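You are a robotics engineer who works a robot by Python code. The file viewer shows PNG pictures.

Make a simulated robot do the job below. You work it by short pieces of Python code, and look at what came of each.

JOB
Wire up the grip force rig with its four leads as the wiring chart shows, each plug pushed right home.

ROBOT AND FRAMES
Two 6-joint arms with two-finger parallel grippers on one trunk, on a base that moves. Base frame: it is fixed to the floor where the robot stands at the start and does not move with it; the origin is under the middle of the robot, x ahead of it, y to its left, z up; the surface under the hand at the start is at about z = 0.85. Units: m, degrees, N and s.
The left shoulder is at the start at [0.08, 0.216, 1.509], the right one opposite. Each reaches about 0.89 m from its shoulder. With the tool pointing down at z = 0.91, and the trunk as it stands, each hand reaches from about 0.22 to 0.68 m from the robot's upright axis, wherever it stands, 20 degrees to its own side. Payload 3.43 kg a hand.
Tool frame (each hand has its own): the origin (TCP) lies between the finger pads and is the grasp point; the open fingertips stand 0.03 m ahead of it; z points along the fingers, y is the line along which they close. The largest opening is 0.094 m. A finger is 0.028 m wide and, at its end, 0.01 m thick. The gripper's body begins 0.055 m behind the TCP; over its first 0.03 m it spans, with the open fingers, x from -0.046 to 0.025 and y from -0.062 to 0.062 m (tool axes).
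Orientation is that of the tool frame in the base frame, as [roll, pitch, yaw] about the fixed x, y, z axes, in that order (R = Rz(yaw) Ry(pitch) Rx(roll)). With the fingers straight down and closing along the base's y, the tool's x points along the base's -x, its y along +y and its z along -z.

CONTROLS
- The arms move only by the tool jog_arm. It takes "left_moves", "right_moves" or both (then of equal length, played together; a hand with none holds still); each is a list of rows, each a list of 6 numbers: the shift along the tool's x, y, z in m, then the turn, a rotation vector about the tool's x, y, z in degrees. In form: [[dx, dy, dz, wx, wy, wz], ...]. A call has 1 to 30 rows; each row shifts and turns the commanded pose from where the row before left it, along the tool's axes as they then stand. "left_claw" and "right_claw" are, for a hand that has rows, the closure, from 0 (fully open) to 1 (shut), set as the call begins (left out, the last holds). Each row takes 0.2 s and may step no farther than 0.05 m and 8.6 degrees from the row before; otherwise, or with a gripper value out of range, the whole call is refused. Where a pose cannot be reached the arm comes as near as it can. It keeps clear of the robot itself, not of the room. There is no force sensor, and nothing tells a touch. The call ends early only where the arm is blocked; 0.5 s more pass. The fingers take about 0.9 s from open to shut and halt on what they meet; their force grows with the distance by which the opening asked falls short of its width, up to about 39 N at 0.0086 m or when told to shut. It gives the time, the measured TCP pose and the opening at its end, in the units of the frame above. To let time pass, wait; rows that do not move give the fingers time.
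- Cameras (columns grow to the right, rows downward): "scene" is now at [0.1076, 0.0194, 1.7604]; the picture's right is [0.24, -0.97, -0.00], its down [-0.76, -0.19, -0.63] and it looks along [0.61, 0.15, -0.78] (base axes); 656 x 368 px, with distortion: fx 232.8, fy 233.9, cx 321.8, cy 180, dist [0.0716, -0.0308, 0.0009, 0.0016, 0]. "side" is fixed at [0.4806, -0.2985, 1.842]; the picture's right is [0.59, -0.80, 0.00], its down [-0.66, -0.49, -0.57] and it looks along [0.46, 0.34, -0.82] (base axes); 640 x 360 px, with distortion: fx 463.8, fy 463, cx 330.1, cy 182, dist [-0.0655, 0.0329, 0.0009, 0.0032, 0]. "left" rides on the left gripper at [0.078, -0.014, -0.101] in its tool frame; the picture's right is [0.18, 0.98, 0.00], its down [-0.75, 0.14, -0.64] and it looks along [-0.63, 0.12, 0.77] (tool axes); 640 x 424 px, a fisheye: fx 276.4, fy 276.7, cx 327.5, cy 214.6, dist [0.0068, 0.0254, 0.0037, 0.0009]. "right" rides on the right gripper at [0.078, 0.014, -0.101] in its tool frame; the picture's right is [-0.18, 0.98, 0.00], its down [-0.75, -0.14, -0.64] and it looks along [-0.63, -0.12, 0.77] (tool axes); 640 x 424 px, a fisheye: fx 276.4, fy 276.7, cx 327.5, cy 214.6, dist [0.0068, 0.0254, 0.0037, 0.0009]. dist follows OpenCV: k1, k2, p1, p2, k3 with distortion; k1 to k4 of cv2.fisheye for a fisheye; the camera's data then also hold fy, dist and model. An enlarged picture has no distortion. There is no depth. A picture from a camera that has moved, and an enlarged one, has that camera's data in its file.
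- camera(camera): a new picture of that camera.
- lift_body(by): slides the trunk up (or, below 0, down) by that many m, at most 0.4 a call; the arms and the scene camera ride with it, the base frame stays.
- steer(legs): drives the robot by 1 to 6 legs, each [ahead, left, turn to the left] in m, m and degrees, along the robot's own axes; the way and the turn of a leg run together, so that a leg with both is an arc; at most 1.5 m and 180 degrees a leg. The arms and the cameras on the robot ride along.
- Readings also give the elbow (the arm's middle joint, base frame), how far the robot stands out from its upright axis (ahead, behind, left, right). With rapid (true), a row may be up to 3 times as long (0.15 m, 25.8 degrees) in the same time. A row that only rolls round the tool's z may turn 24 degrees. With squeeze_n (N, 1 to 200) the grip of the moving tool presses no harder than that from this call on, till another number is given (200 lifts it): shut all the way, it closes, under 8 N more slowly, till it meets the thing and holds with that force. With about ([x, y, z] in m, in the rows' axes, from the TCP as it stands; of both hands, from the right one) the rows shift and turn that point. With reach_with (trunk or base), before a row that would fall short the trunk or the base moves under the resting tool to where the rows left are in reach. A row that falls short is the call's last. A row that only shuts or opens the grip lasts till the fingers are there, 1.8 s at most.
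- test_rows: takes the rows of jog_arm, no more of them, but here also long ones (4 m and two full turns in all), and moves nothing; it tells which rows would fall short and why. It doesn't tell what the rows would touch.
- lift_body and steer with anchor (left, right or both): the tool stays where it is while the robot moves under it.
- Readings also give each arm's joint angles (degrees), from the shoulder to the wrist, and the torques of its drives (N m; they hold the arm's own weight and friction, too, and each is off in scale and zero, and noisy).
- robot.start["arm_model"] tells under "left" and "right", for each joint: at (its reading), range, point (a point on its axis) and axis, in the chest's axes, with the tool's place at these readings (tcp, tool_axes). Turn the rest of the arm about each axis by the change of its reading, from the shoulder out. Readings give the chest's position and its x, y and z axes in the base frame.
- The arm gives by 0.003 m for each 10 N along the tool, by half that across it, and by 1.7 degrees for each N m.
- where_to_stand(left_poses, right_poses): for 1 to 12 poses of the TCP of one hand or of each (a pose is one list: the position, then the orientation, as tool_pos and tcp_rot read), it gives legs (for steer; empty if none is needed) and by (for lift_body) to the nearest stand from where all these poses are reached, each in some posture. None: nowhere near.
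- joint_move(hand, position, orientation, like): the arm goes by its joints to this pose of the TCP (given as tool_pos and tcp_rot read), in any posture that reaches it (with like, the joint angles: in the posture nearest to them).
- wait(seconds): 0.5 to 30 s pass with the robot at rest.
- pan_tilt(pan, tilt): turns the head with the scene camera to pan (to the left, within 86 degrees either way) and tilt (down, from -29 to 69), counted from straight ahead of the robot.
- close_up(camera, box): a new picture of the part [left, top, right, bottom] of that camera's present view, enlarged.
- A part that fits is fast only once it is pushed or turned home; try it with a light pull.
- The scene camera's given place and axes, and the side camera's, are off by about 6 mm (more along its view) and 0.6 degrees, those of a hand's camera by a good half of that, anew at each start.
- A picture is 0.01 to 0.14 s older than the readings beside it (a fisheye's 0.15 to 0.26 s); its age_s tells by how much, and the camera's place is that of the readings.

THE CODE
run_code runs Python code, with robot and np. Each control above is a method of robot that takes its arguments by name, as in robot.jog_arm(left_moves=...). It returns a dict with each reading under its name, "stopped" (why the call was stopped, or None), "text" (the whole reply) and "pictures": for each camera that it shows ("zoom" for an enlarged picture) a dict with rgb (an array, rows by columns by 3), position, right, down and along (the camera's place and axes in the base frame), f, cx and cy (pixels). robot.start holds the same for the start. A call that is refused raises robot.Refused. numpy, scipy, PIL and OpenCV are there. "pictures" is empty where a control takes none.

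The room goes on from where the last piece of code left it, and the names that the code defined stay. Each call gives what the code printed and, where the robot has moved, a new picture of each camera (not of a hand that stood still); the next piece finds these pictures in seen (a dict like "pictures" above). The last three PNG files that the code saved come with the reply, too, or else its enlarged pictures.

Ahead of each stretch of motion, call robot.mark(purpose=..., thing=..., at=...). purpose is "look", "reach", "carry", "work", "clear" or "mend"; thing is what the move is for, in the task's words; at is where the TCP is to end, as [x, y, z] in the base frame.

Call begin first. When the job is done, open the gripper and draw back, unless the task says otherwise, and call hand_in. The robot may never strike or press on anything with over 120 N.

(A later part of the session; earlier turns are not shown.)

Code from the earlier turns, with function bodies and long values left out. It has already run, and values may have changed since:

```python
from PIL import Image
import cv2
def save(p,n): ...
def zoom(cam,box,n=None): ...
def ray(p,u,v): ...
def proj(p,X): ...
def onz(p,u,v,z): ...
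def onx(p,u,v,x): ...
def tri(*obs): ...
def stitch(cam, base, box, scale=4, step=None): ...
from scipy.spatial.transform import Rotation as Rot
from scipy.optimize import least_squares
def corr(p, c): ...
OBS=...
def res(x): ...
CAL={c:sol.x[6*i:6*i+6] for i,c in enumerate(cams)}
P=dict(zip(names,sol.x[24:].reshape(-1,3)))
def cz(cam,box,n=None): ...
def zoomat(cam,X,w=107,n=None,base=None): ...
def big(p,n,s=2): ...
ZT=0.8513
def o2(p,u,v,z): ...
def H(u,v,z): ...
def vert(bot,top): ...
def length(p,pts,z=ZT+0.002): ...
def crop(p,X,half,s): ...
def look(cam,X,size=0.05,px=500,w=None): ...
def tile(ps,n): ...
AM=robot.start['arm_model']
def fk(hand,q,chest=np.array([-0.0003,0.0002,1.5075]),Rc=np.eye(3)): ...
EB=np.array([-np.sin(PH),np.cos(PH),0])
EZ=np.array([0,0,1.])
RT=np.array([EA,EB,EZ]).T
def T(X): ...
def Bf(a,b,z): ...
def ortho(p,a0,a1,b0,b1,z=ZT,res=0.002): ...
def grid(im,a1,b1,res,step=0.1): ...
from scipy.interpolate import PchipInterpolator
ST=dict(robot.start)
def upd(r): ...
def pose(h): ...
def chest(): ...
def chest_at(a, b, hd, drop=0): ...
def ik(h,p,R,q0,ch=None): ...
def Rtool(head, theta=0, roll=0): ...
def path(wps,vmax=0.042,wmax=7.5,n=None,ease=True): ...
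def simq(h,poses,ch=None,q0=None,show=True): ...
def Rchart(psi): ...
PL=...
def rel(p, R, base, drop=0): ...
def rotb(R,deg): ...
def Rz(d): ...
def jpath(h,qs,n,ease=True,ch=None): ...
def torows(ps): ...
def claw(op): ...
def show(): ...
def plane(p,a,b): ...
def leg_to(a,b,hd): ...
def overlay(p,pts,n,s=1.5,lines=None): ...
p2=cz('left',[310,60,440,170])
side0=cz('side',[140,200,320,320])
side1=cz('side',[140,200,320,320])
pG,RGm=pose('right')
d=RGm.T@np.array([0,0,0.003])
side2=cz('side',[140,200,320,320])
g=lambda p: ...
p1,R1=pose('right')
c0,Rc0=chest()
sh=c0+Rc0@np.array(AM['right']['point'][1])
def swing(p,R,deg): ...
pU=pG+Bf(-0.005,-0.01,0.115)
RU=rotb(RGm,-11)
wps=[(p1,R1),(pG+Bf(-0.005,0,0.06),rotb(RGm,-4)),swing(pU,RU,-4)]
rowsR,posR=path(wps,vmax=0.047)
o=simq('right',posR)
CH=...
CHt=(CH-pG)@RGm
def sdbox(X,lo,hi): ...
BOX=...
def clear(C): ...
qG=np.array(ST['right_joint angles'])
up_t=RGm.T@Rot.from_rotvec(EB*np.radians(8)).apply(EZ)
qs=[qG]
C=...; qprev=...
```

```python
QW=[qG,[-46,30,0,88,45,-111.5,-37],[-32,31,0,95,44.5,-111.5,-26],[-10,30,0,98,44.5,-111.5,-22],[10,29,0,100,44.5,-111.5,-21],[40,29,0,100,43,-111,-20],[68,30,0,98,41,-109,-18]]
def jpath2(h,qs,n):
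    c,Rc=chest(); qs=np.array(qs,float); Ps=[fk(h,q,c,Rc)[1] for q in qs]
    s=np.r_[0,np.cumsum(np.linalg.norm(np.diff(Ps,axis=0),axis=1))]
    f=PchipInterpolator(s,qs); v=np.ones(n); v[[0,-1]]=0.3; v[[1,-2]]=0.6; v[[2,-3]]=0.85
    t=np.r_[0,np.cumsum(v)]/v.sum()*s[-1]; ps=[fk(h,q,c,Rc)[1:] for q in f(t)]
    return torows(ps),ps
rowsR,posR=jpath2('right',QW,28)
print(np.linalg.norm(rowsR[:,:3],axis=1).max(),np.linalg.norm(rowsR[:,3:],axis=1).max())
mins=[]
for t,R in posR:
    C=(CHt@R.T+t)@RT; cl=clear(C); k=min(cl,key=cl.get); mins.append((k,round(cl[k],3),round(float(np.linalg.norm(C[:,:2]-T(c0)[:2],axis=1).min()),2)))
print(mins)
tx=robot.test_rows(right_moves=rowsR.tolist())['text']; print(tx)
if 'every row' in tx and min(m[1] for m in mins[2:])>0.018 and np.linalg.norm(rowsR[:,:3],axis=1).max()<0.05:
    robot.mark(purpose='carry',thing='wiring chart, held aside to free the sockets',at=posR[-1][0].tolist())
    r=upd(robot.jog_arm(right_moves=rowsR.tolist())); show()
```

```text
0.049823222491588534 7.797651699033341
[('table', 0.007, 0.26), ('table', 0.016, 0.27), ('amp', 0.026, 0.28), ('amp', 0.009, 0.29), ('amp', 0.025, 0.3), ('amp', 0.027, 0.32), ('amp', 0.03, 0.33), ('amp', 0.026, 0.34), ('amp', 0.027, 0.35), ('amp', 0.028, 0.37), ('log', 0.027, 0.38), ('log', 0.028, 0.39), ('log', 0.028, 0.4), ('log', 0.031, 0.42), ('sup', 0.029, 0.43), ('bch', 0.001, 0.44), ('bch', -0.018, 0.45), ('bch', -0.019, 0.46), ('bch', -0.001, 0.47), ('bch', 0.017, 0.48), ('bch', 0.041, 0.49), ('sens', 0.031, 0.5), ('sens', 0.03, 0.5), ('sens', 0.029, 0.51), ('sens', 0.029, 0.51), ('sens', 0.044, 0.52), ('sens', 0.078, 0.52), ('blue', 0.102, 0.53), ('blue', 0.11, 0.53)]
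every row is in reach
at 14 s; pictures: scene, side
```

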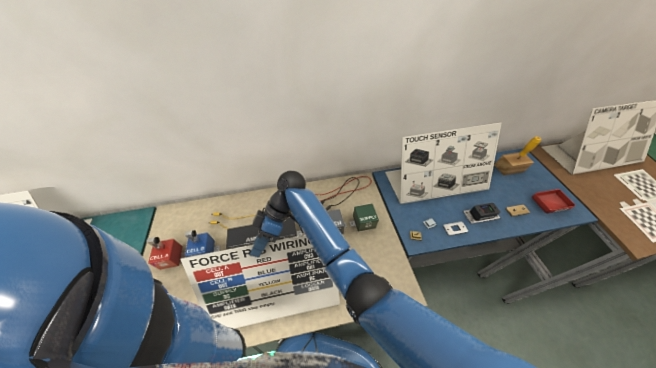

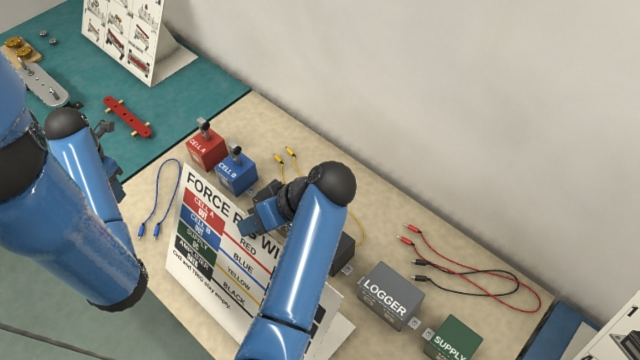

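```python
BOX.pop('bch'); BOX.pop('bch2')
def clear(C):
    d={k:float(sdbox(C,*v).min()) for k,v in BOX.items()}
    dn=((0.92-C[:,0])*np.cos(np.radians(30))+(C[:,2]-ZT)*0.5); db=np.maximum(C[:,1]+0.435,0)
    d['bch']=float(np.where(dn>0,np.hypot(dn,db),db+1e-9*dn).min()); return d
QW=[qG,[-48.5,29,0,91,46,-112,-37],[-36,30,0,98,45.5,-112,-27],[-12,28,0,102,45.5,-112,-21],[12,25,0,107,46,-112,-18],[40,27,0,104,44,-111,-18],[68,30,0,98,41,-109,-18]]
rowsR,posR=jpath2('right',QW,30)
print(np.linalg.norm(rowsR[:,:3],axis=1).max(),np.linalg.norm(rowsR[:,3:],axis=1).max())
mins=[]
for t,R in posR:
    C=(CHt@R.T+t)@RT; cl=clear(C); k=min(cl,key=cl.get); mins.append((k,round(cl[k],3),round(float(np.degrees(np.arccos(min(1,(R@up_t)[2]))))),round(float(np.linalg.norm(C[:,:2]-T(c0)[:2],axis=1).min()),2)))
print(mins)
tx=robot.test_rows(right_moves=rowsR.tolist())['text']; print(tx)
if 'every row' in tx and min(m[1] for m in mins[2:])>0.018 and np.linalg.norm(rowsR[:,:3],axis=1).max()<0.05:
    robot.mark(purpose='carry',thing='wiring chart, held aside to free the sockets',at=posR[-1][0].tolist())
    r=upd(robot.jog_arm(right_moves=rowsR.tolist())); show()
```

```text
0.049937446221013315 7.819087352693985
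[('table', 0.007, 8, 0.26), ('table', 0.015, 6, 0.26), ('table', 0.03, 2, 0.27), ('amp', 0.036, 2, 0.28), ('amp', 0.036, 3, 0.29), ('log', 0.046, 3, 0.3), ('amp', 0.046, 3, 0.32), ('amp', 0.044, 3, 0.33), ('amp', 0.039, 3, 0.34), ('amp', 0.037, 3, 0.35), ('amp', 0.034, 2, 0.36), ('log', 0.035, 2, 0.37), ('log', 0.033, 2, 0.38), ('log', 0.034, 2, 0.38), ('log', 0.035, 3, 0.39), ('sup', 0.039, 3, 0.4), ('sup', 0.035, 3, 0.41), ('bch', 0.017, 3, 0.42), ('bch', 0.036, 3, 0.43), ('bch', 0.051, 3, 0.45), ('bch', 0.056, 2, 0.46), ('sens', 0.052, 2, 0.47), ('sens', 0.047, 2, 0.48), ('sens', 0.038, 2, 0.49), ('sens', 0.037, 1, 0.5), ('sens', 0.036, 1, 0.5), ('sens', 0.035, 1, 0.51), ('sens', 0.05, 0, 0.52), ('sens', 0.081, 0, 0.52), ('blue', 0.103, 0, 0.53), ('blue', 0.11, 0, 0.53)]
every row is in reach
at 14 s; pictures: scene, side
```

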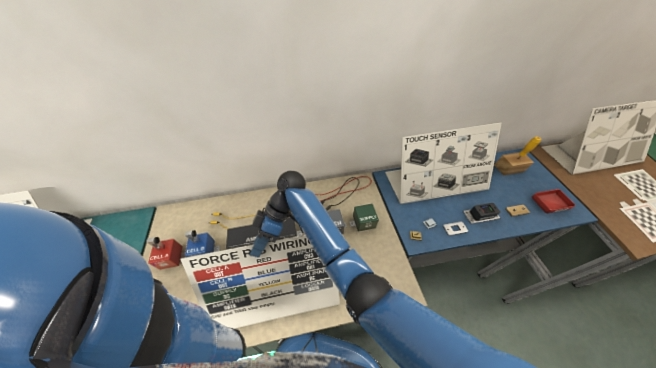

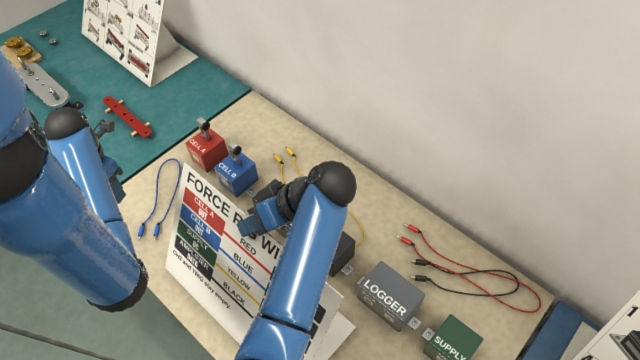

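```python
QW=[qG,[-48.5,29,0,91,46,-112,-37],[-36,29,0,99,46,-112,-27],[-12,24,0,108,47,-112,-19],[12,21,0,113,48,-112,-16],[40,25,0,107,45,-111,-17],[68,30,0,98,41,-109,-18]]
_,fine=jpath2('right',QW,120)
mins=[]
for t,R in fine:
    C=(CHt@R.T+t)@RT; cl=clear(C); k=min(cl,key=cl.get); mins.append((k,round(cl[k],3),round(float(np.degrees(np.arccos(min(1,(R@up_t)[2]))))),round(float(C[:,0].max()),2)))
print(mins[::4]); print(min(m[1] for m in mins[8:]))
rowsR,posR=jpath2('right',QW,30)
print(np.linalg.norm(rowsR[:,:3],axis=1).max(),np.linalg.norm(rowsR[:,3:],axis=1).max())
tx=robot.test_rows(right_moves=rowsR.tolist())['text']; print(tx)
if 'every row' in tx and min(m[1] for m in mins[8:])>0.022 and np.linalg.norm(rowsR[:,:3],axis=1).max()<0.05:
    robot.mark(purpose='carry',thing='wiring chart, held aside to free the sockets',at=posR[-1][0].tolist())
    r=upd(robot.jog_arm(right_moves=rowsR.tolist())); show()
```

```text
[('table', 0.007, 8, 0.77), ('table', 0.023, 4, 0.78), ('amp', 0.037, 2, 0.79), ('amp', 0.035, 3, 0.82), ('amp', 0.04, 3, 0.87), ('amp', 0.043, 3, 0.92), ('amp', 0.049, 4, 0.95), ('amp', 0.044, 4, 0.98), ('amp', 0.042, 4, 0.99), ('amp', 0.041, 4, 1.0), ('amp', 0.038, 4, 1.01), ('log', 0.044, 4, 1.02), ('log', 0.04, 4, 1.02), ('log', 0.04, 4, 1.01), ('log', 0.04, 5, 1.01), ('sup', 0.049, 5, 1.0), ('sup', 0.042, 5, 0.98), ('bch', 0.033, 5, 0.97), ('sup', 0.047, 4, 0.95), ('bch', 0.06, 4, 0.93), ('sens', 0.065, 4, 0.92), ('sens', 0.056, 3, 0.9), ('sens', 0.053, 3, 0.88), ('sens', 0.043, 3, 0.86), ('sens', 0.04, 2, 0.83), ('sens', 0.039, 2, 0.8), ('sens', 0.038, 2, 0.77), ('sens', 0.036, 1, 0.73), ('sens', 0.057, 1, 0.69), ('sens', 0.093, 0, 0.65), ('blue', 0.11, 0, 0.62)]
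0.031
0.048005139920358694 7.678741502659087
every row is in reach
left T [0.6008 0.5003 1.0098] open 0.028 q [  94.2   -3.     0.   112.3    0.  -109.3  130.8]
right T [ 0.4034 -0.7288  1.225 ] open 0.0069 q [  67.8   30.1    0.    98.3   40.7 -109.5  -17.8]
chest [0.3214 0.0296 1.509 ] hd -24.92 base [0.3206, -0.0016, -30.4] t 20.3
at 20 s; pictures: scene, right, side
```

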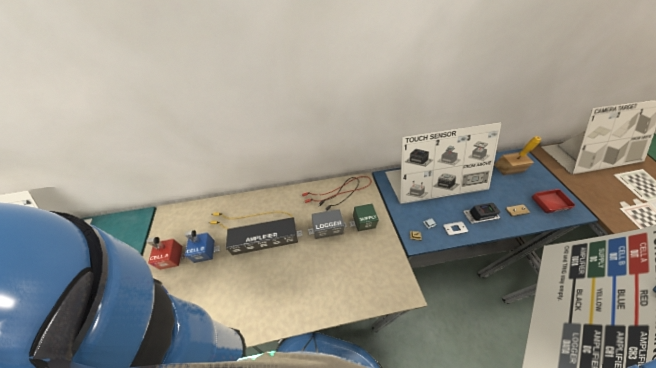

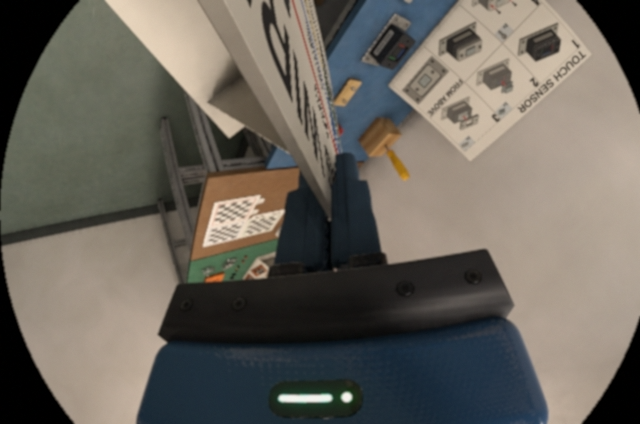

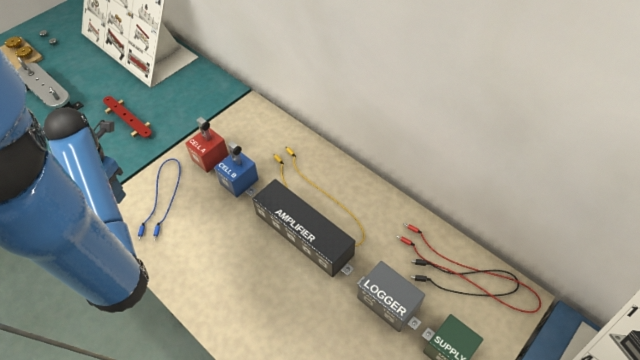

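```python
REF_R=zoom('right',[180,0,400,220])
SOCK=dict(A=0.5189,B=0.400,CH1=0.264,CH2=0.214,CH3=0.164,DC=0.114,AD=0.064,LD=-0.069,TRIG=-0.1227,SUP=-0.2543)
LK={}
for cam in('scene','side'):
    ims=[]
    for k,b in SOCK.items():
        if cam=='side' and k=='SUP': 
            ims.append(np.zeros((300,300,3),np.uint8)); continue
        p=look(cam,Bf(0.828,b,0.8905),0.036,300); LK[cam,k]=p
        im=p['rgb'].copy(); cv2.drawMarker(im,(150,150),(255,0,255),cv2.MARKER_CROSS,8,1); cv2.putText(im,k,(3,15),0,0.5,(255,255,0),1); ims.append(im[:300,:300])
    ims=[np.pad(i,((0,300-i.shape[0]),(0,300-i.shape[1]),(0,0))) for i in ims]
    Image.fromarray(np.vstack([np.hstack(ims[:5]),np.hstack(ims[5:])])).save('a.png' if cam=='scene' else 'b.png')
pw=cz('scene',[130,160,400,290]); big(pw,'c.png',2)
```

```text
at 20 s; pictures: a.png, b.png, c.png
```

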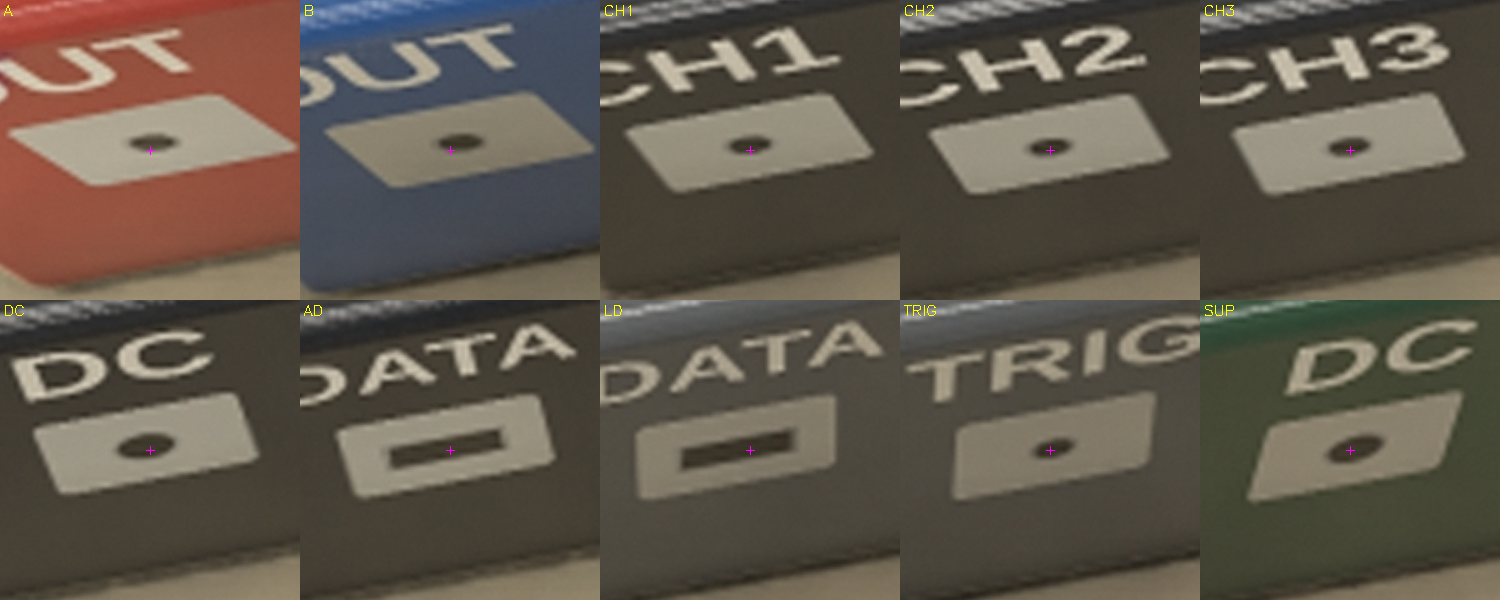

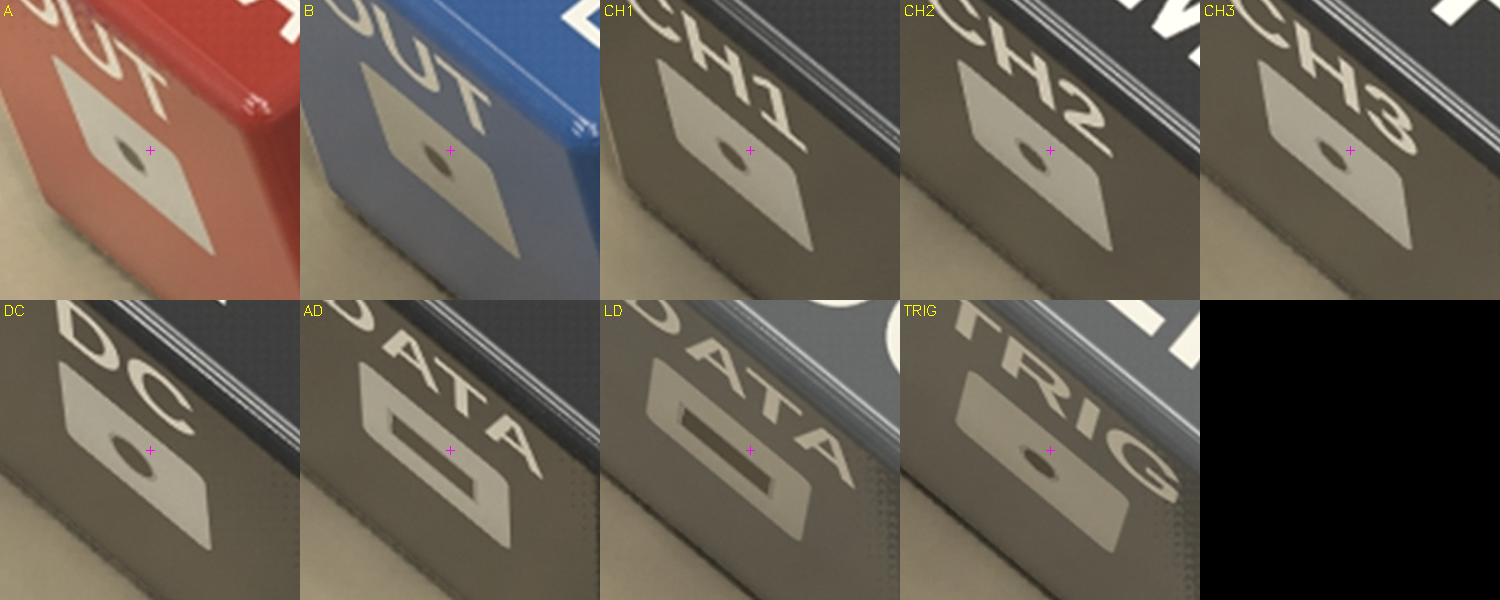

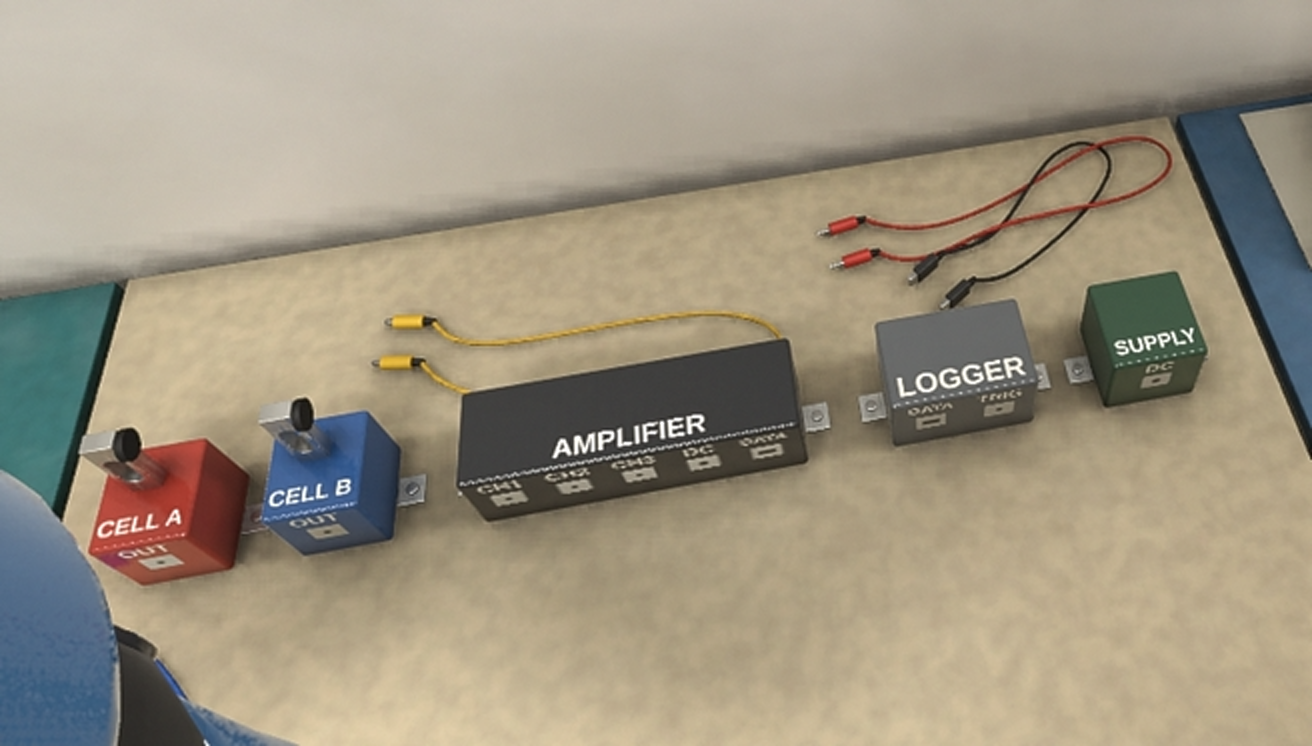

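```python
def projN(p,X):
    X=np.asarray(X,float)-p['position']; z=X@p['along']
    return np.stack([p['cx']+p['f']*(X@p['right'])/z,p['cy']+p['f']*(X@p['down'])/z],-1)
def cmask(rgb,col):
    f=rgb.astype(np.float32)+8; R_,G_,B_=f[...,0],f[...,1],f[...,2]
    if col=='blue': return (B_-R_)/(B_+R_)>0.14,(B_>95)
    if col=='red': return (R_-G_)/(R_+G_)>0.24,(R_>70)
    if col=='yellow': return (G_-B_)/(G_+B_)>0.34,(R_>90)
def blob(p,X,col,openpx=None):
    a,b=cmask(p['rgb'],col); m=(a&b).astype(np.uint8)
    dep=(X-p['position'])@p['along']; k=max(3,int(0.0006*p['f']/dep))
    m=cv2.morphologyEx(m,cv2.MORPH_OPEN,cv2.getStructuringElement(cv2.MORPH_ELLIPSE,(k|1,k|1)))
    n,lab,st,cen=cv2.connectedComponentsWithStats(m); u=projN(p,X)
    c=[(np.linalg.norm(cen[i]-u),i) for i in range(1,n) if st[i,4]>0.25*(0.012*0.02*(p['f']/dep)**2)]
    i=min(c)[1]; ys,xs=np.nonzero(lab==i); return cv2.convexHull(np.c_[xs,ys].astype(np.float32))[:,0]
DIRS=np.array([[np.cos(t),np.sin(t)] for t in np.linspace(0,2*np.pi,48,endpoint=False)])
def cylpts(c,u,r,L,rho=0.0008):
    e1=np.cross(u,EZ); e1/=np.linalg.norm(e1); e2=np.cross(u,e1); t=np.linspace(0,2*np.pi,48,endpoint=False)
    ring=np.outer(np.cos(t),e1)+np.outer(np.sin(t),e2); out=[]
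    for s in(-1,1):
        for ph in(0,0.5,1.0,1.57): out.append(c+s*(L/2-rho+rho*np.sin(ph))*u+(r-rho+rho*np.cos(ph))*ring)
    return np.vstack(out)
def udir(hd,pitch=0): 
    return Bf(np.cos(np.radians(hd))*np.cos(np.radians(pitch)),np.sin(np.radians(hd))*np.cos(np.radians(pitch)),np.sin(np.radians(pitch)))
RP,LP=0.0061,0.026
def fitplug(ps,X,hd,col,zfix=None,dims=False,n=None):
    hs=[(blob(p,X,col)@DIRS.T).max(0)+0.5 for p in ps]; x0=np.r_[T(X),hd,RP,LP]
    def f(x):
        pts=cylpts(Bf(*x[:3]),udir(x[3]),x[4],x[5]); r=[((projN(p,pts)@DIRS.T).max(0)-h)/1.0 for p,h in zip(ps,hs)]
        r.append([(x[2]-zfix)*1e6 if zfix else 0,0 if dims else (x[4]-RP)*1e7,0 if dims else (x[5]-LP)*1e7]); return np.concatenate(r)
    s=least_squares(f,x0,x_scale=[1e-3,1e-3,1e-3,1,1e-3,1e-3],loss='soft_l1'); x=s.x
    if n:
        ims=[]
        for p in ps:
            im=p['rgb'].copy(); h=cv2.convexHull(projN(p,cylpts(Bf(*x[:3]),udir(x[3]),x[4],x[5])).astype(np.float32))
            cv2.polylines(im,[np.round(h*16).astype(np.int32)],True,(0,255,0),1,cv2.LINE_AA,4); ims.append(dict(rgb=im))
        tile(ims,n)
    return x,float(np.sqrt(np.mean(s.fun**2)))
for k in('bR','bL'):
    a,b,hd=PL[k]; X=Bf(a,b,ZT+RP)+0.0*udir(hd)
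    X=(P['bRtip'] if k=='bR' else P['bLtip'])-0.027*udir(hd)
    pl_=look('left',X,0.06,600); ps_=look('side',X,0.06,600)
    print(k,fitplug([pl_],X,hd,'blue',zfix=ZT+RP,dims=True),fitplug([ps_],X,hd,'blue',zfix=ZT+RP,dims=True))
    print(k,fitplug([pl_,ps_],X,hd,'blue',dims=True,n='a.png' if k=='bR' else 'b.png'))
sp={'A':(131,156),'B':(138,159),'CH1':(133,155),'CH2':(133,155),'CH3':(133,155),'DC':(133,156),'AD':(134,156),'LD':(127,149),'TRIG':(139,163)}
sc={'A':(153,142),'B':(161,142),'CH1':(150,145),'CH2':(150,147),'CH3':(150,147),'DC':(147,146),'AD':(146,148),'LD':(137,149),'TRIG':(153,148),'SUP':(155,148)}
for k in SOCK:
    print(k,T(onz(LK['side',k],*sp[k],0.8913)) if k in sp else '',T(onz(LK['scene',k],*sc[k],0.8913)))
```

```text
bR (array([  0.6271,   0.436 ,   0.8574, 222.356 ,   0.0058,   0.0258]), 1.4528013070634263) (array([  0.628 ,   0.4385,   0.8574, 222.1581,   0.0058,   0.0261]), 1.7088758671197002)
bR (array([  0.6275,   0.4369,   0.8597, 222.2255,   0.0058,   0.0257]), 2.215431673857869)
bL (array([  0.6009,   0.4644,   0.8574, 222.3576,   0.0059,   0.0254]), 2.1480477474763195) (array([  0.6017,   0.4671,   0.8574, 221.9187,   0.0058,   0.0261]), 1.8534597466158316)
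bL (array([  0.6015,   0.4652,   0.86  , 222.2022,   0.0059,   0.0254]), 2.3539873121797696)
A [0.8256 0.5193 0.8913] [0.8286 0.5182 0.8913]
B [0.8259 0.3996 0.8913] [0.8284 0.3984 0.8913]
CH1 [0.8259 0.2646 0.8913] [0.8283 0.2638 0.8913]
CH2 [0.8259 0.2147 0.8913] [0.828  0.2138 0.8913]
CH3 [0.8259 0.1648 0.8913] [0.828  0.1638 0.8913]
DC [0.8258 0.1147 0.8913] [0.8282 0.1142 0.8913]
AD [0.8258 0.0647 0.8913] [0.828  0.0644 0.8913]
LD [ 0.826  -0.067   0.8913] [ 0.8281 -0.0674  0.8913]
TRIG [ 0.8256 -0.1228  0.8913] [ 0.8278 -0.123   0.8913]
SUP  [ 0.8278 -0.2547  0.8913]
at 20 s; pictures: a.png, b.png
```

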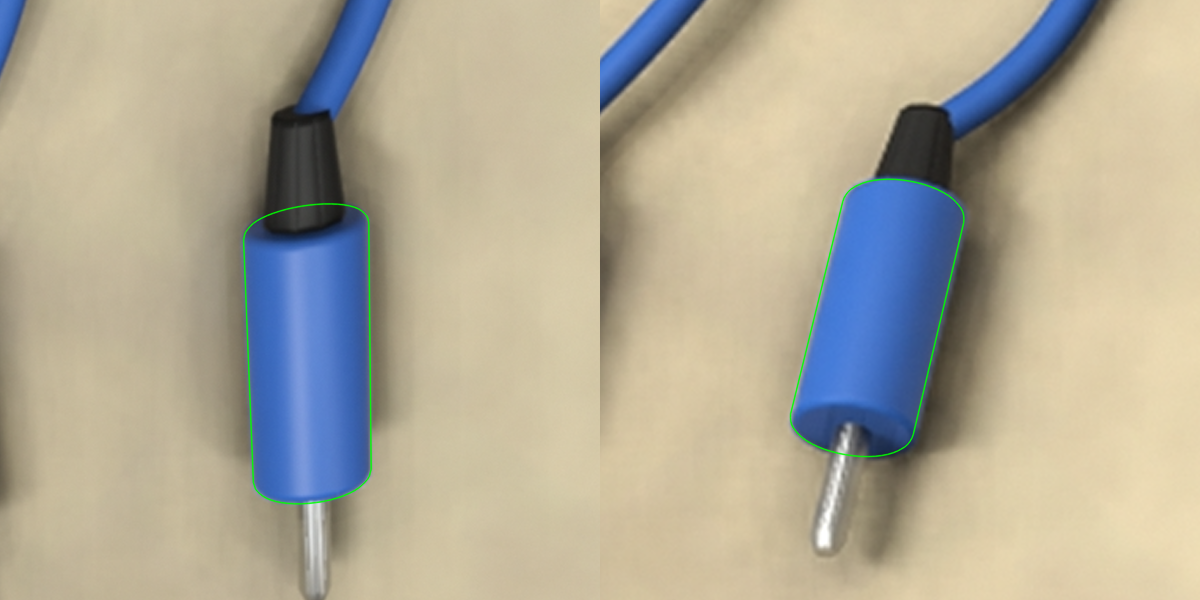

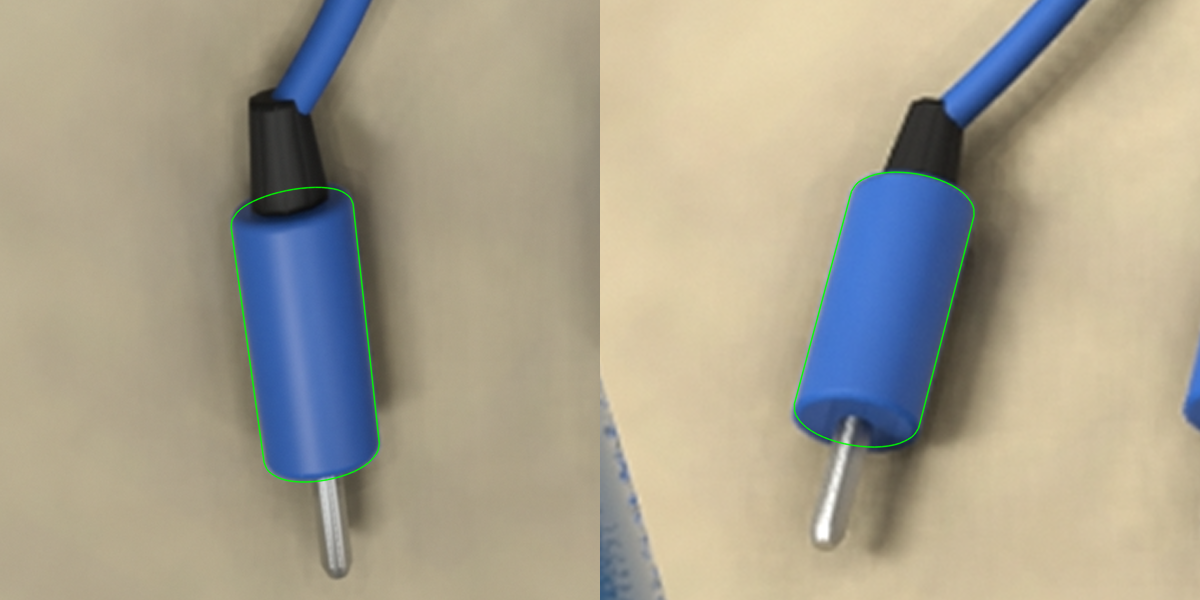

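```python
RP=0.0059
GOFF=0.007   # TCP this far behind the body's centre
def go(wps,h='left',cl=None,vmax=0.042,wmax=7.5,check=True,n=None,pad=0,**kw):
    rows,ps=path([pose(h)]+list(wps),vmax=vmax,wmax=wmax,n=n)
    if check:
        o=simq(h,ps)
        if max(x[1] for x in o)>2e-3 or min(x[2] for x in o[1:])<0.3: raise RuntimeError('path not feasible '+str([(i,round(x[1],4),round(x[2],1),np.round(x[0]).tolist()) for i,x in enumerate(o) if x[1]>2e-3 or x[2]<0.3][:6]))
    rows=rows.tolist()+[[0]*6]*pad
    for i in range(0,len(rows),30):
        a={h+'_moves':rows[i:i+30]}
        if cl is not None and i==0: a[h+'_claw']=cl
        r=upd(getattr(robot,'jog_arm')(**a,**kw))
        if r.get('stopped'): break
    p,R=pose(h); print('at',T(p),'err',T(p-wps[-1][0]),np.degrees(Rot.from_matrix(R@wps[-1][1].T).as_rotvec()).round(2),'open',ST[h+'_opening'],'chest z',ST['chest position'][2],'t',ST['t'])
    return r
def fresh(cam):
    seen[cam]=robot.camera(camera=cam)['pictures'][cam]
Xb=Bf(0.6273,0.4365,ZT+RP); hd=222.3
v0=look('left',Xb,0.06,600)
tg=Xb-GOFF*udir(hd); tg[2]=ZT+0.03+0.0012
robot.mark(purpose='reach',thing='blue lead, first plug',at=tg.tolist())
r=go([(tg+[0,0,0.03],Rtool(hd))],vmax=0.03,wmax=6)
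seen.update(r['pictures'])
v1=look('left',Xb,0.05,600)
print(fitplug([v1],Xb,hd,'blue',zfix=ZT+RP,dims=True)); print(fitplug([v0,v1],Xb,hd,'blue',dims=True,n='a.png'))
```

```text
left rows 6 max err 0.0000 min margin 5.7 end q [ 84. -10.   0. 102.   0. -92. 163.] max dq [2. 2. 0. 3. 0. 4. 8.]
at [0.6325 0.4405 0.9119] err [ 0.     -0.0007 -0.0006] [-0.1   0.3  -0.15] open 0.028 chest z 1.509 t 21.8
Traceback (most recent call last):
  File "code32", line 26, in <module>
    print(fitplug([v1],Xb,hd,'blue',zfix=ZT+RP,dims=True)); print(fitplug([v0,v1],Xb,hd,'blue',dims=True,n='a.png'))
          ~~~~~~~^^^^^^^^^^^^^^^^^^^^^^^^^^^^^^^^^^^^^^^^
  File "code31", line 28, in fitplug
    hs=[(blob(p,X,col)@DIRS.T).max(0)+0.5 for p in ps]; x0=np.r_[T(X),hd,RP,LP]
         ~~~~^^^^^^^^^
  File "code31", line 16, in blob
    i=min(c)[1]; ys,xs=np.nonzero(lab==i); return cv2.convexHull(np.c_[xs,ys].astype(np.float32))[:,0]
      ~~~^^^
ValueError: min() iterable argument is empty
at 22 s; pictures: scene, left, side, 120_zoom.png, 122_zoom.png
```

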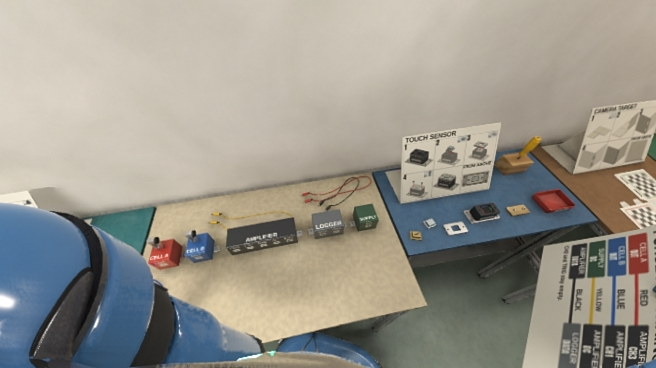

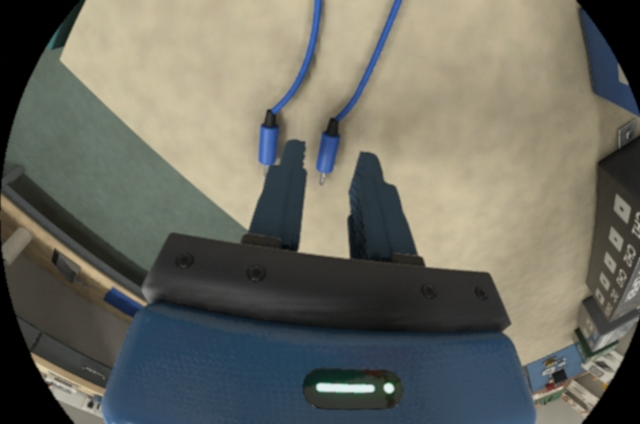

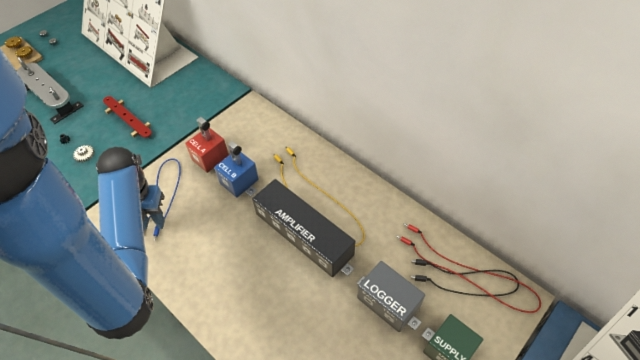

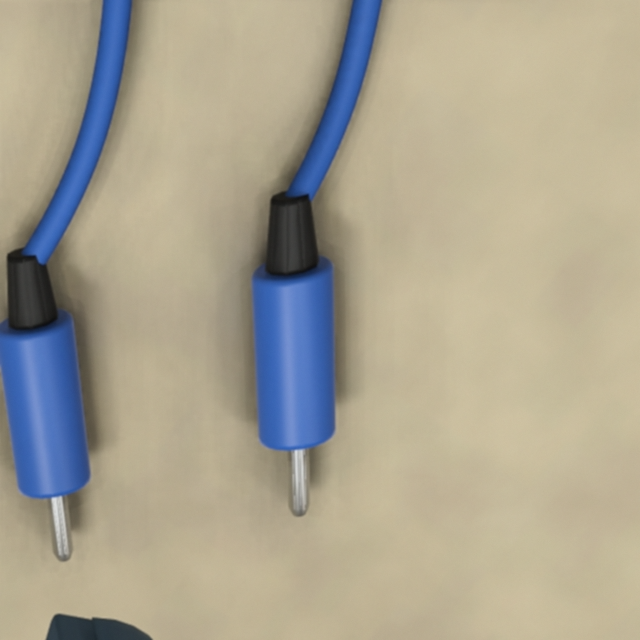

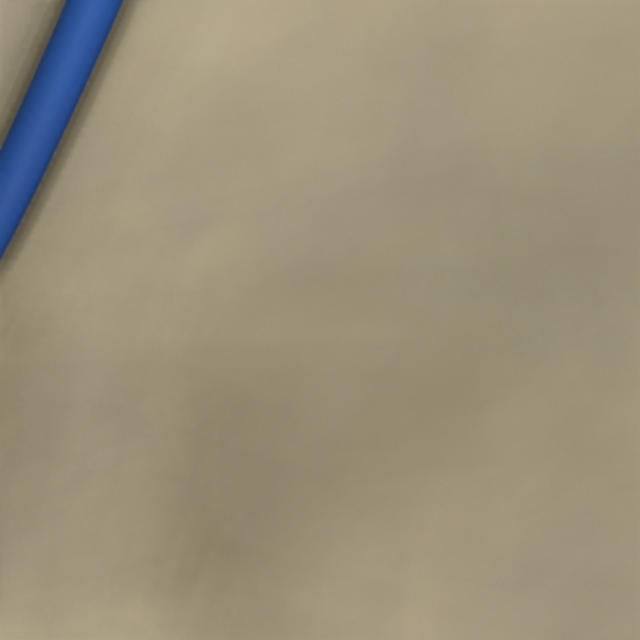

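```python
CUR={}
def base_pic(cam):
    if cam not in CUR or CUR[cam][0]!=ST['t']: CUR[cam]=(ST['t'],robot.camera(camera=cam)['pictures'][cam])
    return CUR[cam][1]
def zoomat(cam,X,w=107,n=None):
    b=base_pic(cam); u,v=proj(corr(b,CAL[cam]),X); H,W=b['rgb'].shape[:2]
    h=w if b.get('model')=='fisheye' else w*H/W
    l=float(np.clip(u-w/2,0,W-w)); t=float(np.clip(v-h/2,0,H-h))
    return cz(cam,[l,t,l+w,t+h],n)
def look(cam,X,size=0.05,px=500,w=None):
    if w is None: w={'side':60,'scene':50}.get(cam,40)
    b=base_pic(cam); dep=(np.array(X)-b['position'])@b['along']
    w=max(w,1.3*size/dep*b['f']*(1 if b.get('model')=='fisheye' else 1.8))
    p=zoomat(cam,X,min(w,400)); half=size/2/dep*p['f']
    return crop(p,X,half,px/2/half)
v1=look('left',Xb,0.05,600)
print(fitplug([v1],Xb,hd,'blue',zfix=ZT+RP,dims=True)); print(fitplug([v0,v1],Xb,hd,'blue',dims=True,n='a.png'))
# finger geometry in the camera
p,R=pose('left')
pts=[p+R@np.array([x,y,z]) for x in(-0.014,0.014) for y in(-0.014,0.014) for z in(0.03,0.0)]
vf=look('left',p+R@np.array([0,0,0.015]),0.07,900); overlay(vf,pts,'b.png',1)
```

```text
(array([  0.6281,   0.4354,   0.8572, 223.0697,   0.0059,   0.0246]), 4.00770562365501)
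(array([  0.6258,   0.4325,   0.8498, 222.7456,   0.0062,   0.0259]), 4.0831561453738905)
at 22 s; pictures: a.png, b.png
```

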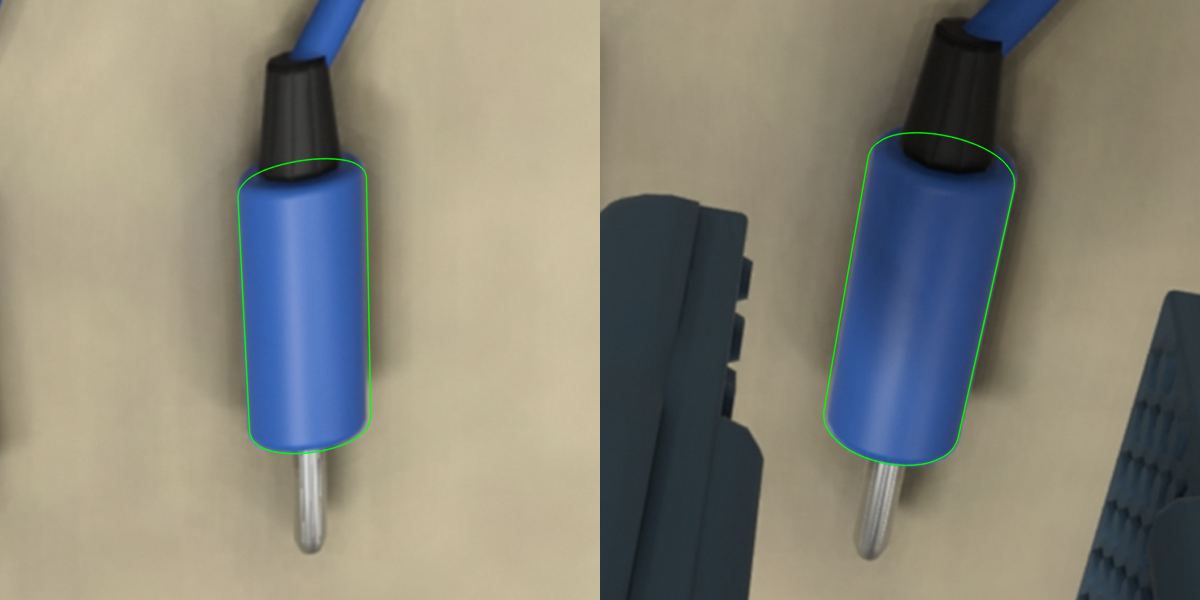

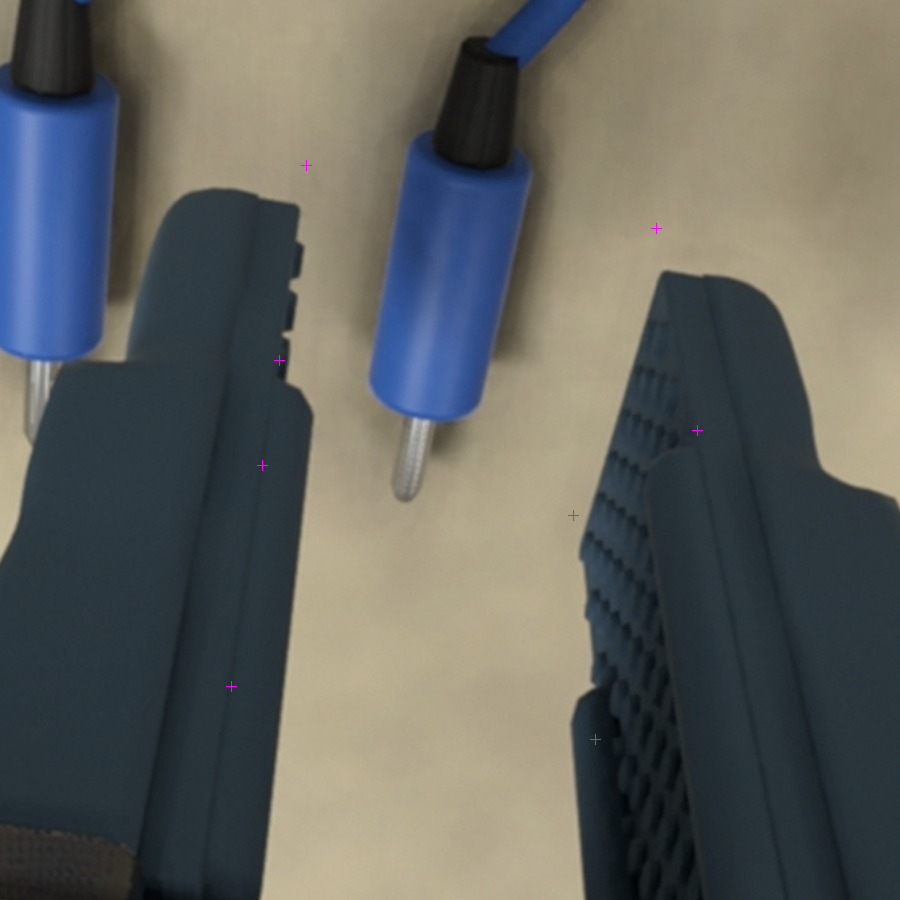

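```python
def uncorr(p,c):
    R=np.array([p['right'],p['down'],p['along']]).T@Rot.from_rotvec(c[:3]).as_matrix().T
    q=dict(p); q['right'],q['down'],q['along']=R.T; q['position']=p['position']-R@c[3:6]; return q
vfu=uncorr(vf,CAL['left']); p,R=pose('left')
print('cam in tool',R.T@(vfu['position']-p),R.T@vfu['along'])
fo=[((0.014,-1),(299.5,205)),((0.014,1),(663.5,270)),((-0.014,1),(581,556))]
# pin-tip centres seen in the three close views and the side view
vs=look('side',Xb,0.05,600); vsL=None
hov=uncorr(p2,CAL['left'])
tipobs=[('bR',hov,(599/1.5,677/1.5)),('bL',hov,(345/1.5,725/1.5)),('bR',vfu,(405,488))]
old=[(n,pp,u,v) for n in OBS for c,pp,u,v in OBS[n] if c=='left' and 'tip' not in n]
def f(x):
    c=x[:6]; dl=x[6]; r=[]
    for (xx,s),uv in fo: r+=list((proj(corr(vfu,c),p+R@np.array([xx,s*(0.014+dl),0.03]))-uv)/3)
    for n,pp,u,v in old:
        q=corr(pp,c); dep=np.linalg.norm(P[n]-q['position']); r+=list((proj(q,P[n])-[u,v])/(pp['f']*(0.002+0.002/dep)))
    tips={'bR':x[7:10],'bL':x[10:13]}
    for k,pp,uv in tipobs:
        q=corr(pp,c); dep=np.linalg.norm(tips[k]-q['position']); r+=list((proj(q,tips[k])-uv)/(pp['f']*0.0007/dep))
    r+=list((tips['bR']-(Bf(0.628,0.4385,ZT+0.006)+0.0253*udir(222.2)))/0.0015)+list((tips['bL']-(Bf(0.6017,0.4671,ZT+0.006)+0.0253*udir(222.2)))/0.0015)
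    r+=list(c[:3]/np.radians(0.3))+list(c[3:]/[0.0025,0.0025,0.004])+[(dl-0.0005)/0.0005]
    return np.array(r)
s=least_squares(f,np.r_[CAL['left'],0.0005,P['bRtip'],P['bLtip']],x_scale=0.001)
print(np.degrees(s.x[:3]),s.x[3:6],s.x[6],T(s.x[7:10]),T(s.x[10:13]),np.round(s.fun,1))
```

```text
cam in tool [ 0.0764 -0.0149 -0.1013] [-0.6319  0.1192  0.7658]
[-0.484   0.1211 -0.1404] [-0.0003 -0.0012  0.0014] 0.0005753883000679556 [0.6111 0.4209 0.8563] [0.5845 0.4493 0.8571] [ 0.2  0.2  0.4  0.1 -0.  -1.5  0.4  1.2 -0.3  1.6 -0.2  0.5 -0.3  0.6
 -0.1  0.3  0.2  1.8 -0.1 -0.9 -0.4  0.2 -0.8  1.3  1.2 -0.5 -0.7  1.
 -0.6 -0.1 -1.6  0.4 -0.5 -0.1 -0.5  0.3  0.2]
at 22 s; pictures: 128_zoom.png
```

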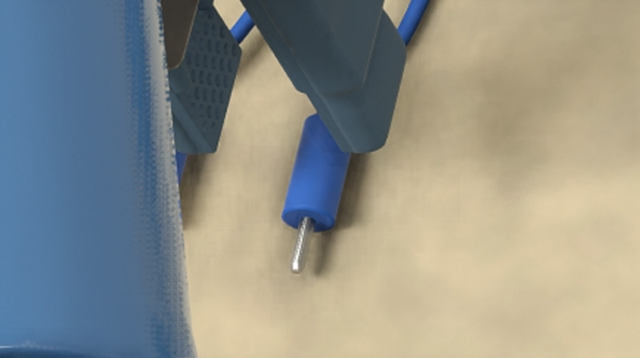

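```python
al=np.array([-0.6311,0.1183,0.7666]); al/=np.linalg.norm(al); rt=np.cross(al,[0,0,-1.]); rt/=np.linalg.norm(rt); rt*=np.sign(rt[1]); dn=np.cross(al,rt)
MOUNT=dict(position=np.array([0.078,-0.0143,-0.101]),right=rt,down=dn,along=al); print(MOUNT)
def intool(pic,c):
    q=dict(pic); q.update(MOUNT); return corr(q,c)
def place(q,p,R):
    q=dict(q); q['position']=p+R@q['position']
    for k in('right','down','along'): q[k]=R@q[k]
    return q
def toolpose_from(pic):   # tool pose implied by an uncorrected picture's data
    Rc=np.array([pic['right'],pic['down'],pic['along']]).T; Rm=np.array([rt,dn,al]).T; R=Rc@Rm.T
    return pic['position']-R@MOUNT['position'],R
pc,Rc_=toolpose_from(vfu); p,R=pose('left'); print(T(pc),T(p),T(tg))
pnow=(pc+p+tg+[0,0,0.03])/3; Rnow=Rot.from_matrix([Rc_,R,Rtool(hd)]).mean().as_matrix()
ph,Rh=toolpose_from(hov)
def f(x):
    c=x[:6]; dl=x[6]; r=[]
    for (xx,s),uv in fo: r+=list((proj(intool(vfu,c),np.array([xx,s*(0.014+dl),0.03]))-uv)/3)
    for n,pp,u,v in old:
        q=corr(pp,c); dep=np.linalg.norm(P[n]-q['position']); r+=list((proj(q,P[n])-[u,v])/(pp['f']*(0.002+0.002/dep)))
    tips={'bR':x[7:10],'bL':x[10:13]}
    for k,pp,uv in tipobs:
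        q=corr(pp,c) if pp is hov else place(intool(pp,c),pnow,Rnow)
        dep=np.linalg.norm(tips[k]-q['position']); r+=list((proj(q,tips[k])-uv)/(pp['f']*0.0007/dep))
    r+=list((tips['bR']-(Bf(0.628,0.4385,ZT+0.006)+0.0253*udir(222.2)))/0.0015)+list((tips['bL']-(Bf(0.6017,0.4671,ZT+0.006)+0.0253*udir(222.2)))/0.0015)
    r+=list(c[:3]/np.radians(0.3))+list(c[3:]/[0.0025,0.0025,0.004])+[(dl-0.0005)/0.0005]
    return np.array(r)
s=least_squares(f,np.r_[CAL['left'],0.0005,P['bRtip'],P['bLtip']],x_scale=0.001)
print(np.degrees(s.x[:3]),s.x[3:6],s.x[6],T(s.x[7:10]),T(s.x[10:13]),np.round(s.fun,1))
CAL['left']=s.x[:6].copy(); tipR=s.x[7:10]
EST={'left':(pnow,Rnow),'right':pose('right')}
def cz(cam,box,n=None):
    p=zoom(cam,box,n)
    if cam=='left': return place(intool(p,CAL['left']),*EST['left'])
    return corr(p,CAL[cam])
def go(wps,h='left',cl=None,vmax=0.042,wmax=7.5,check=True,n=None,pad=0,gain=0.35,**kw):
    rows,ps=path([EST[h]]+list(wps),vmax=vmax,wmax=wmax,n=n)
    if check:
        o=simq(h,ps,show=len(rows)>4)
        if max(x[1] for x in o)>2e-3 or min(x[2] for x in o[1:])<0.3: raise RuntimeError('path not feasible '+str([(i,round(x[1],4),round(x[2],1),np.round(x[0]).tolist()) for i,x in enumerate(o) if x[1]>2e-3 or x[2]<0.3][:6]))
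    rows=rows.tolist()+[[0]*6]*pad
    for i in range(0,len(rows),30):
        a={h+'_moves':rows[i:i+30]}
        if cl is not None and i==0: a[h+'_claw']=cl
        r=upd(robot.jog_arm(**a,**kw))
        if r.get('stopped'): gain=1; break
    p,R=pose(h); pt,Rt=wps[-1]; e=Rot.from_matrix(R@Rt.T).as_rotvec()
    EST[h]=(pt+gain*(p-pt),Rot.from_rotvec(gain*e).as_matrix()@Rt)
    print('at',T(p),'err mm',(T(p-pt)*1000).round(1),np.degrees(T(e)).round(2),'open',ST[h+'_opening'],'chest z',ST['chest position'][2],'t',ST['t'])
    return r
def grip(cl,h='left',**kw):
    r=upd(robot.jog_arm(**{h+'_moves':[[0]*6],h+'_claw':cl},**kw)); print('open',ST[h+'_opening'],'at',T(pose(h)[0]),'t',ST['t']); return r
v1=look('left',Xb,0.05,600); print(fitplug([v1],Xb,hd,'blue',zfix=ZT+0.006)); print(T(tipR-0.0253*udir(222.3)))
```

```text
{'position': array([ 0.078 , -0.0143, -0.101 ]), 'right': array([0.1842, 0.9829, 0.    ]), 'down': array([-0.7535,  0.1412, -0.6421]), 'along': array([-0.6311,  0.1183,  0.7666])}
[0.631  0.4397 0.9123] [0.6325 0.4405 0.9119] [0.6325 0.4412 0.8825]
[-0.2215  0.2428 -0.1179] [-0.0014  0.001   0.0016] 0.0006382379442003001 [0.6104 0.4208 0.8562] [0.5837 0.4493 0.8574] [ 0.1  0.4  0.2  0.3 -0.  -1.4  0.2  0.7 -0.1  0.7 -0.1  0.5 -0.1  0.5
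  0.1  0.3  0.3  1.2  0.  -1.4 -0.3  0.  -1.   1.7  0.7 -0.6 -0.7  0.4
 -0.6  0.  -0.7  0.8 -0.4 -0.6  0.4  0.4  0.3]
(array([  0.6296,   0.438 ,   0.8573, 223.4591,   0.0059,   0.026 ]), 7.023560630871446)
[0.6291 0.4378 0.8562]
at 22 s; pictures: 129_zoom.png
```

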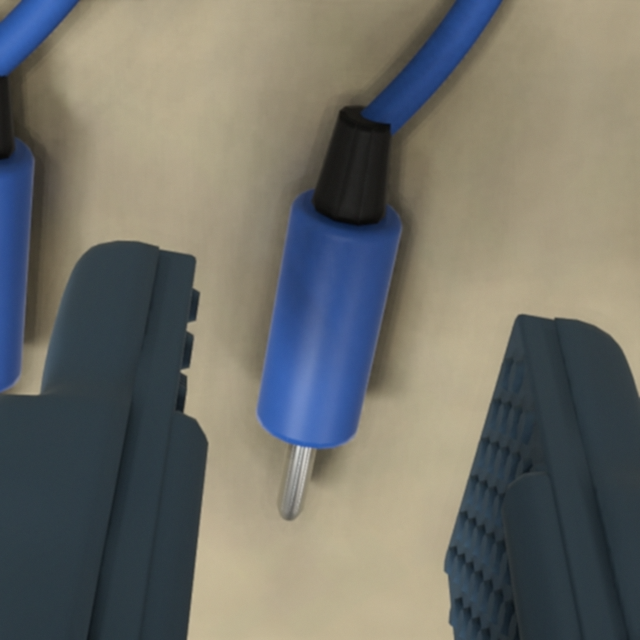

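```python
Xb=Bf(0.6291,0.4378,ZT+0.006); hd=222.5
ZG=ZT+0.03+0.0008
tg=Xb-GOFF*udir(hd); tg[2]=ZG
robot.mark(purpose='reach',thing='blue lead, first plug',at=tg.tolist())
go([(tg,Rtool(hd))],vmax=0.015)
grip(1.0)
p,R=EST['left']
va=look('left',p+R@np.array([-0.01,0,0.02]),0.06,700); vb=look('side',Xb,0.07,700); tile([va,vb],'a.png')
```

```text
left rows 5 max err 0.0000 min margin 8.7 end q [ 84.  -9.   0.  95.   0. -86. 163.] max dq [0. 0. 0. 2. 0. 2. 0.]
at [0.6334 0.4421 0.8815] err mm [-0.9 -0.5 -0.6] [-0.01 -0.14  0.15] open 0.028 chest z 1.509 t 23.0
open 0.0106 at [0.6335 0.4419 0.8816] t 23.8
at 24 s; pictures: scene, left, side, a.png
```

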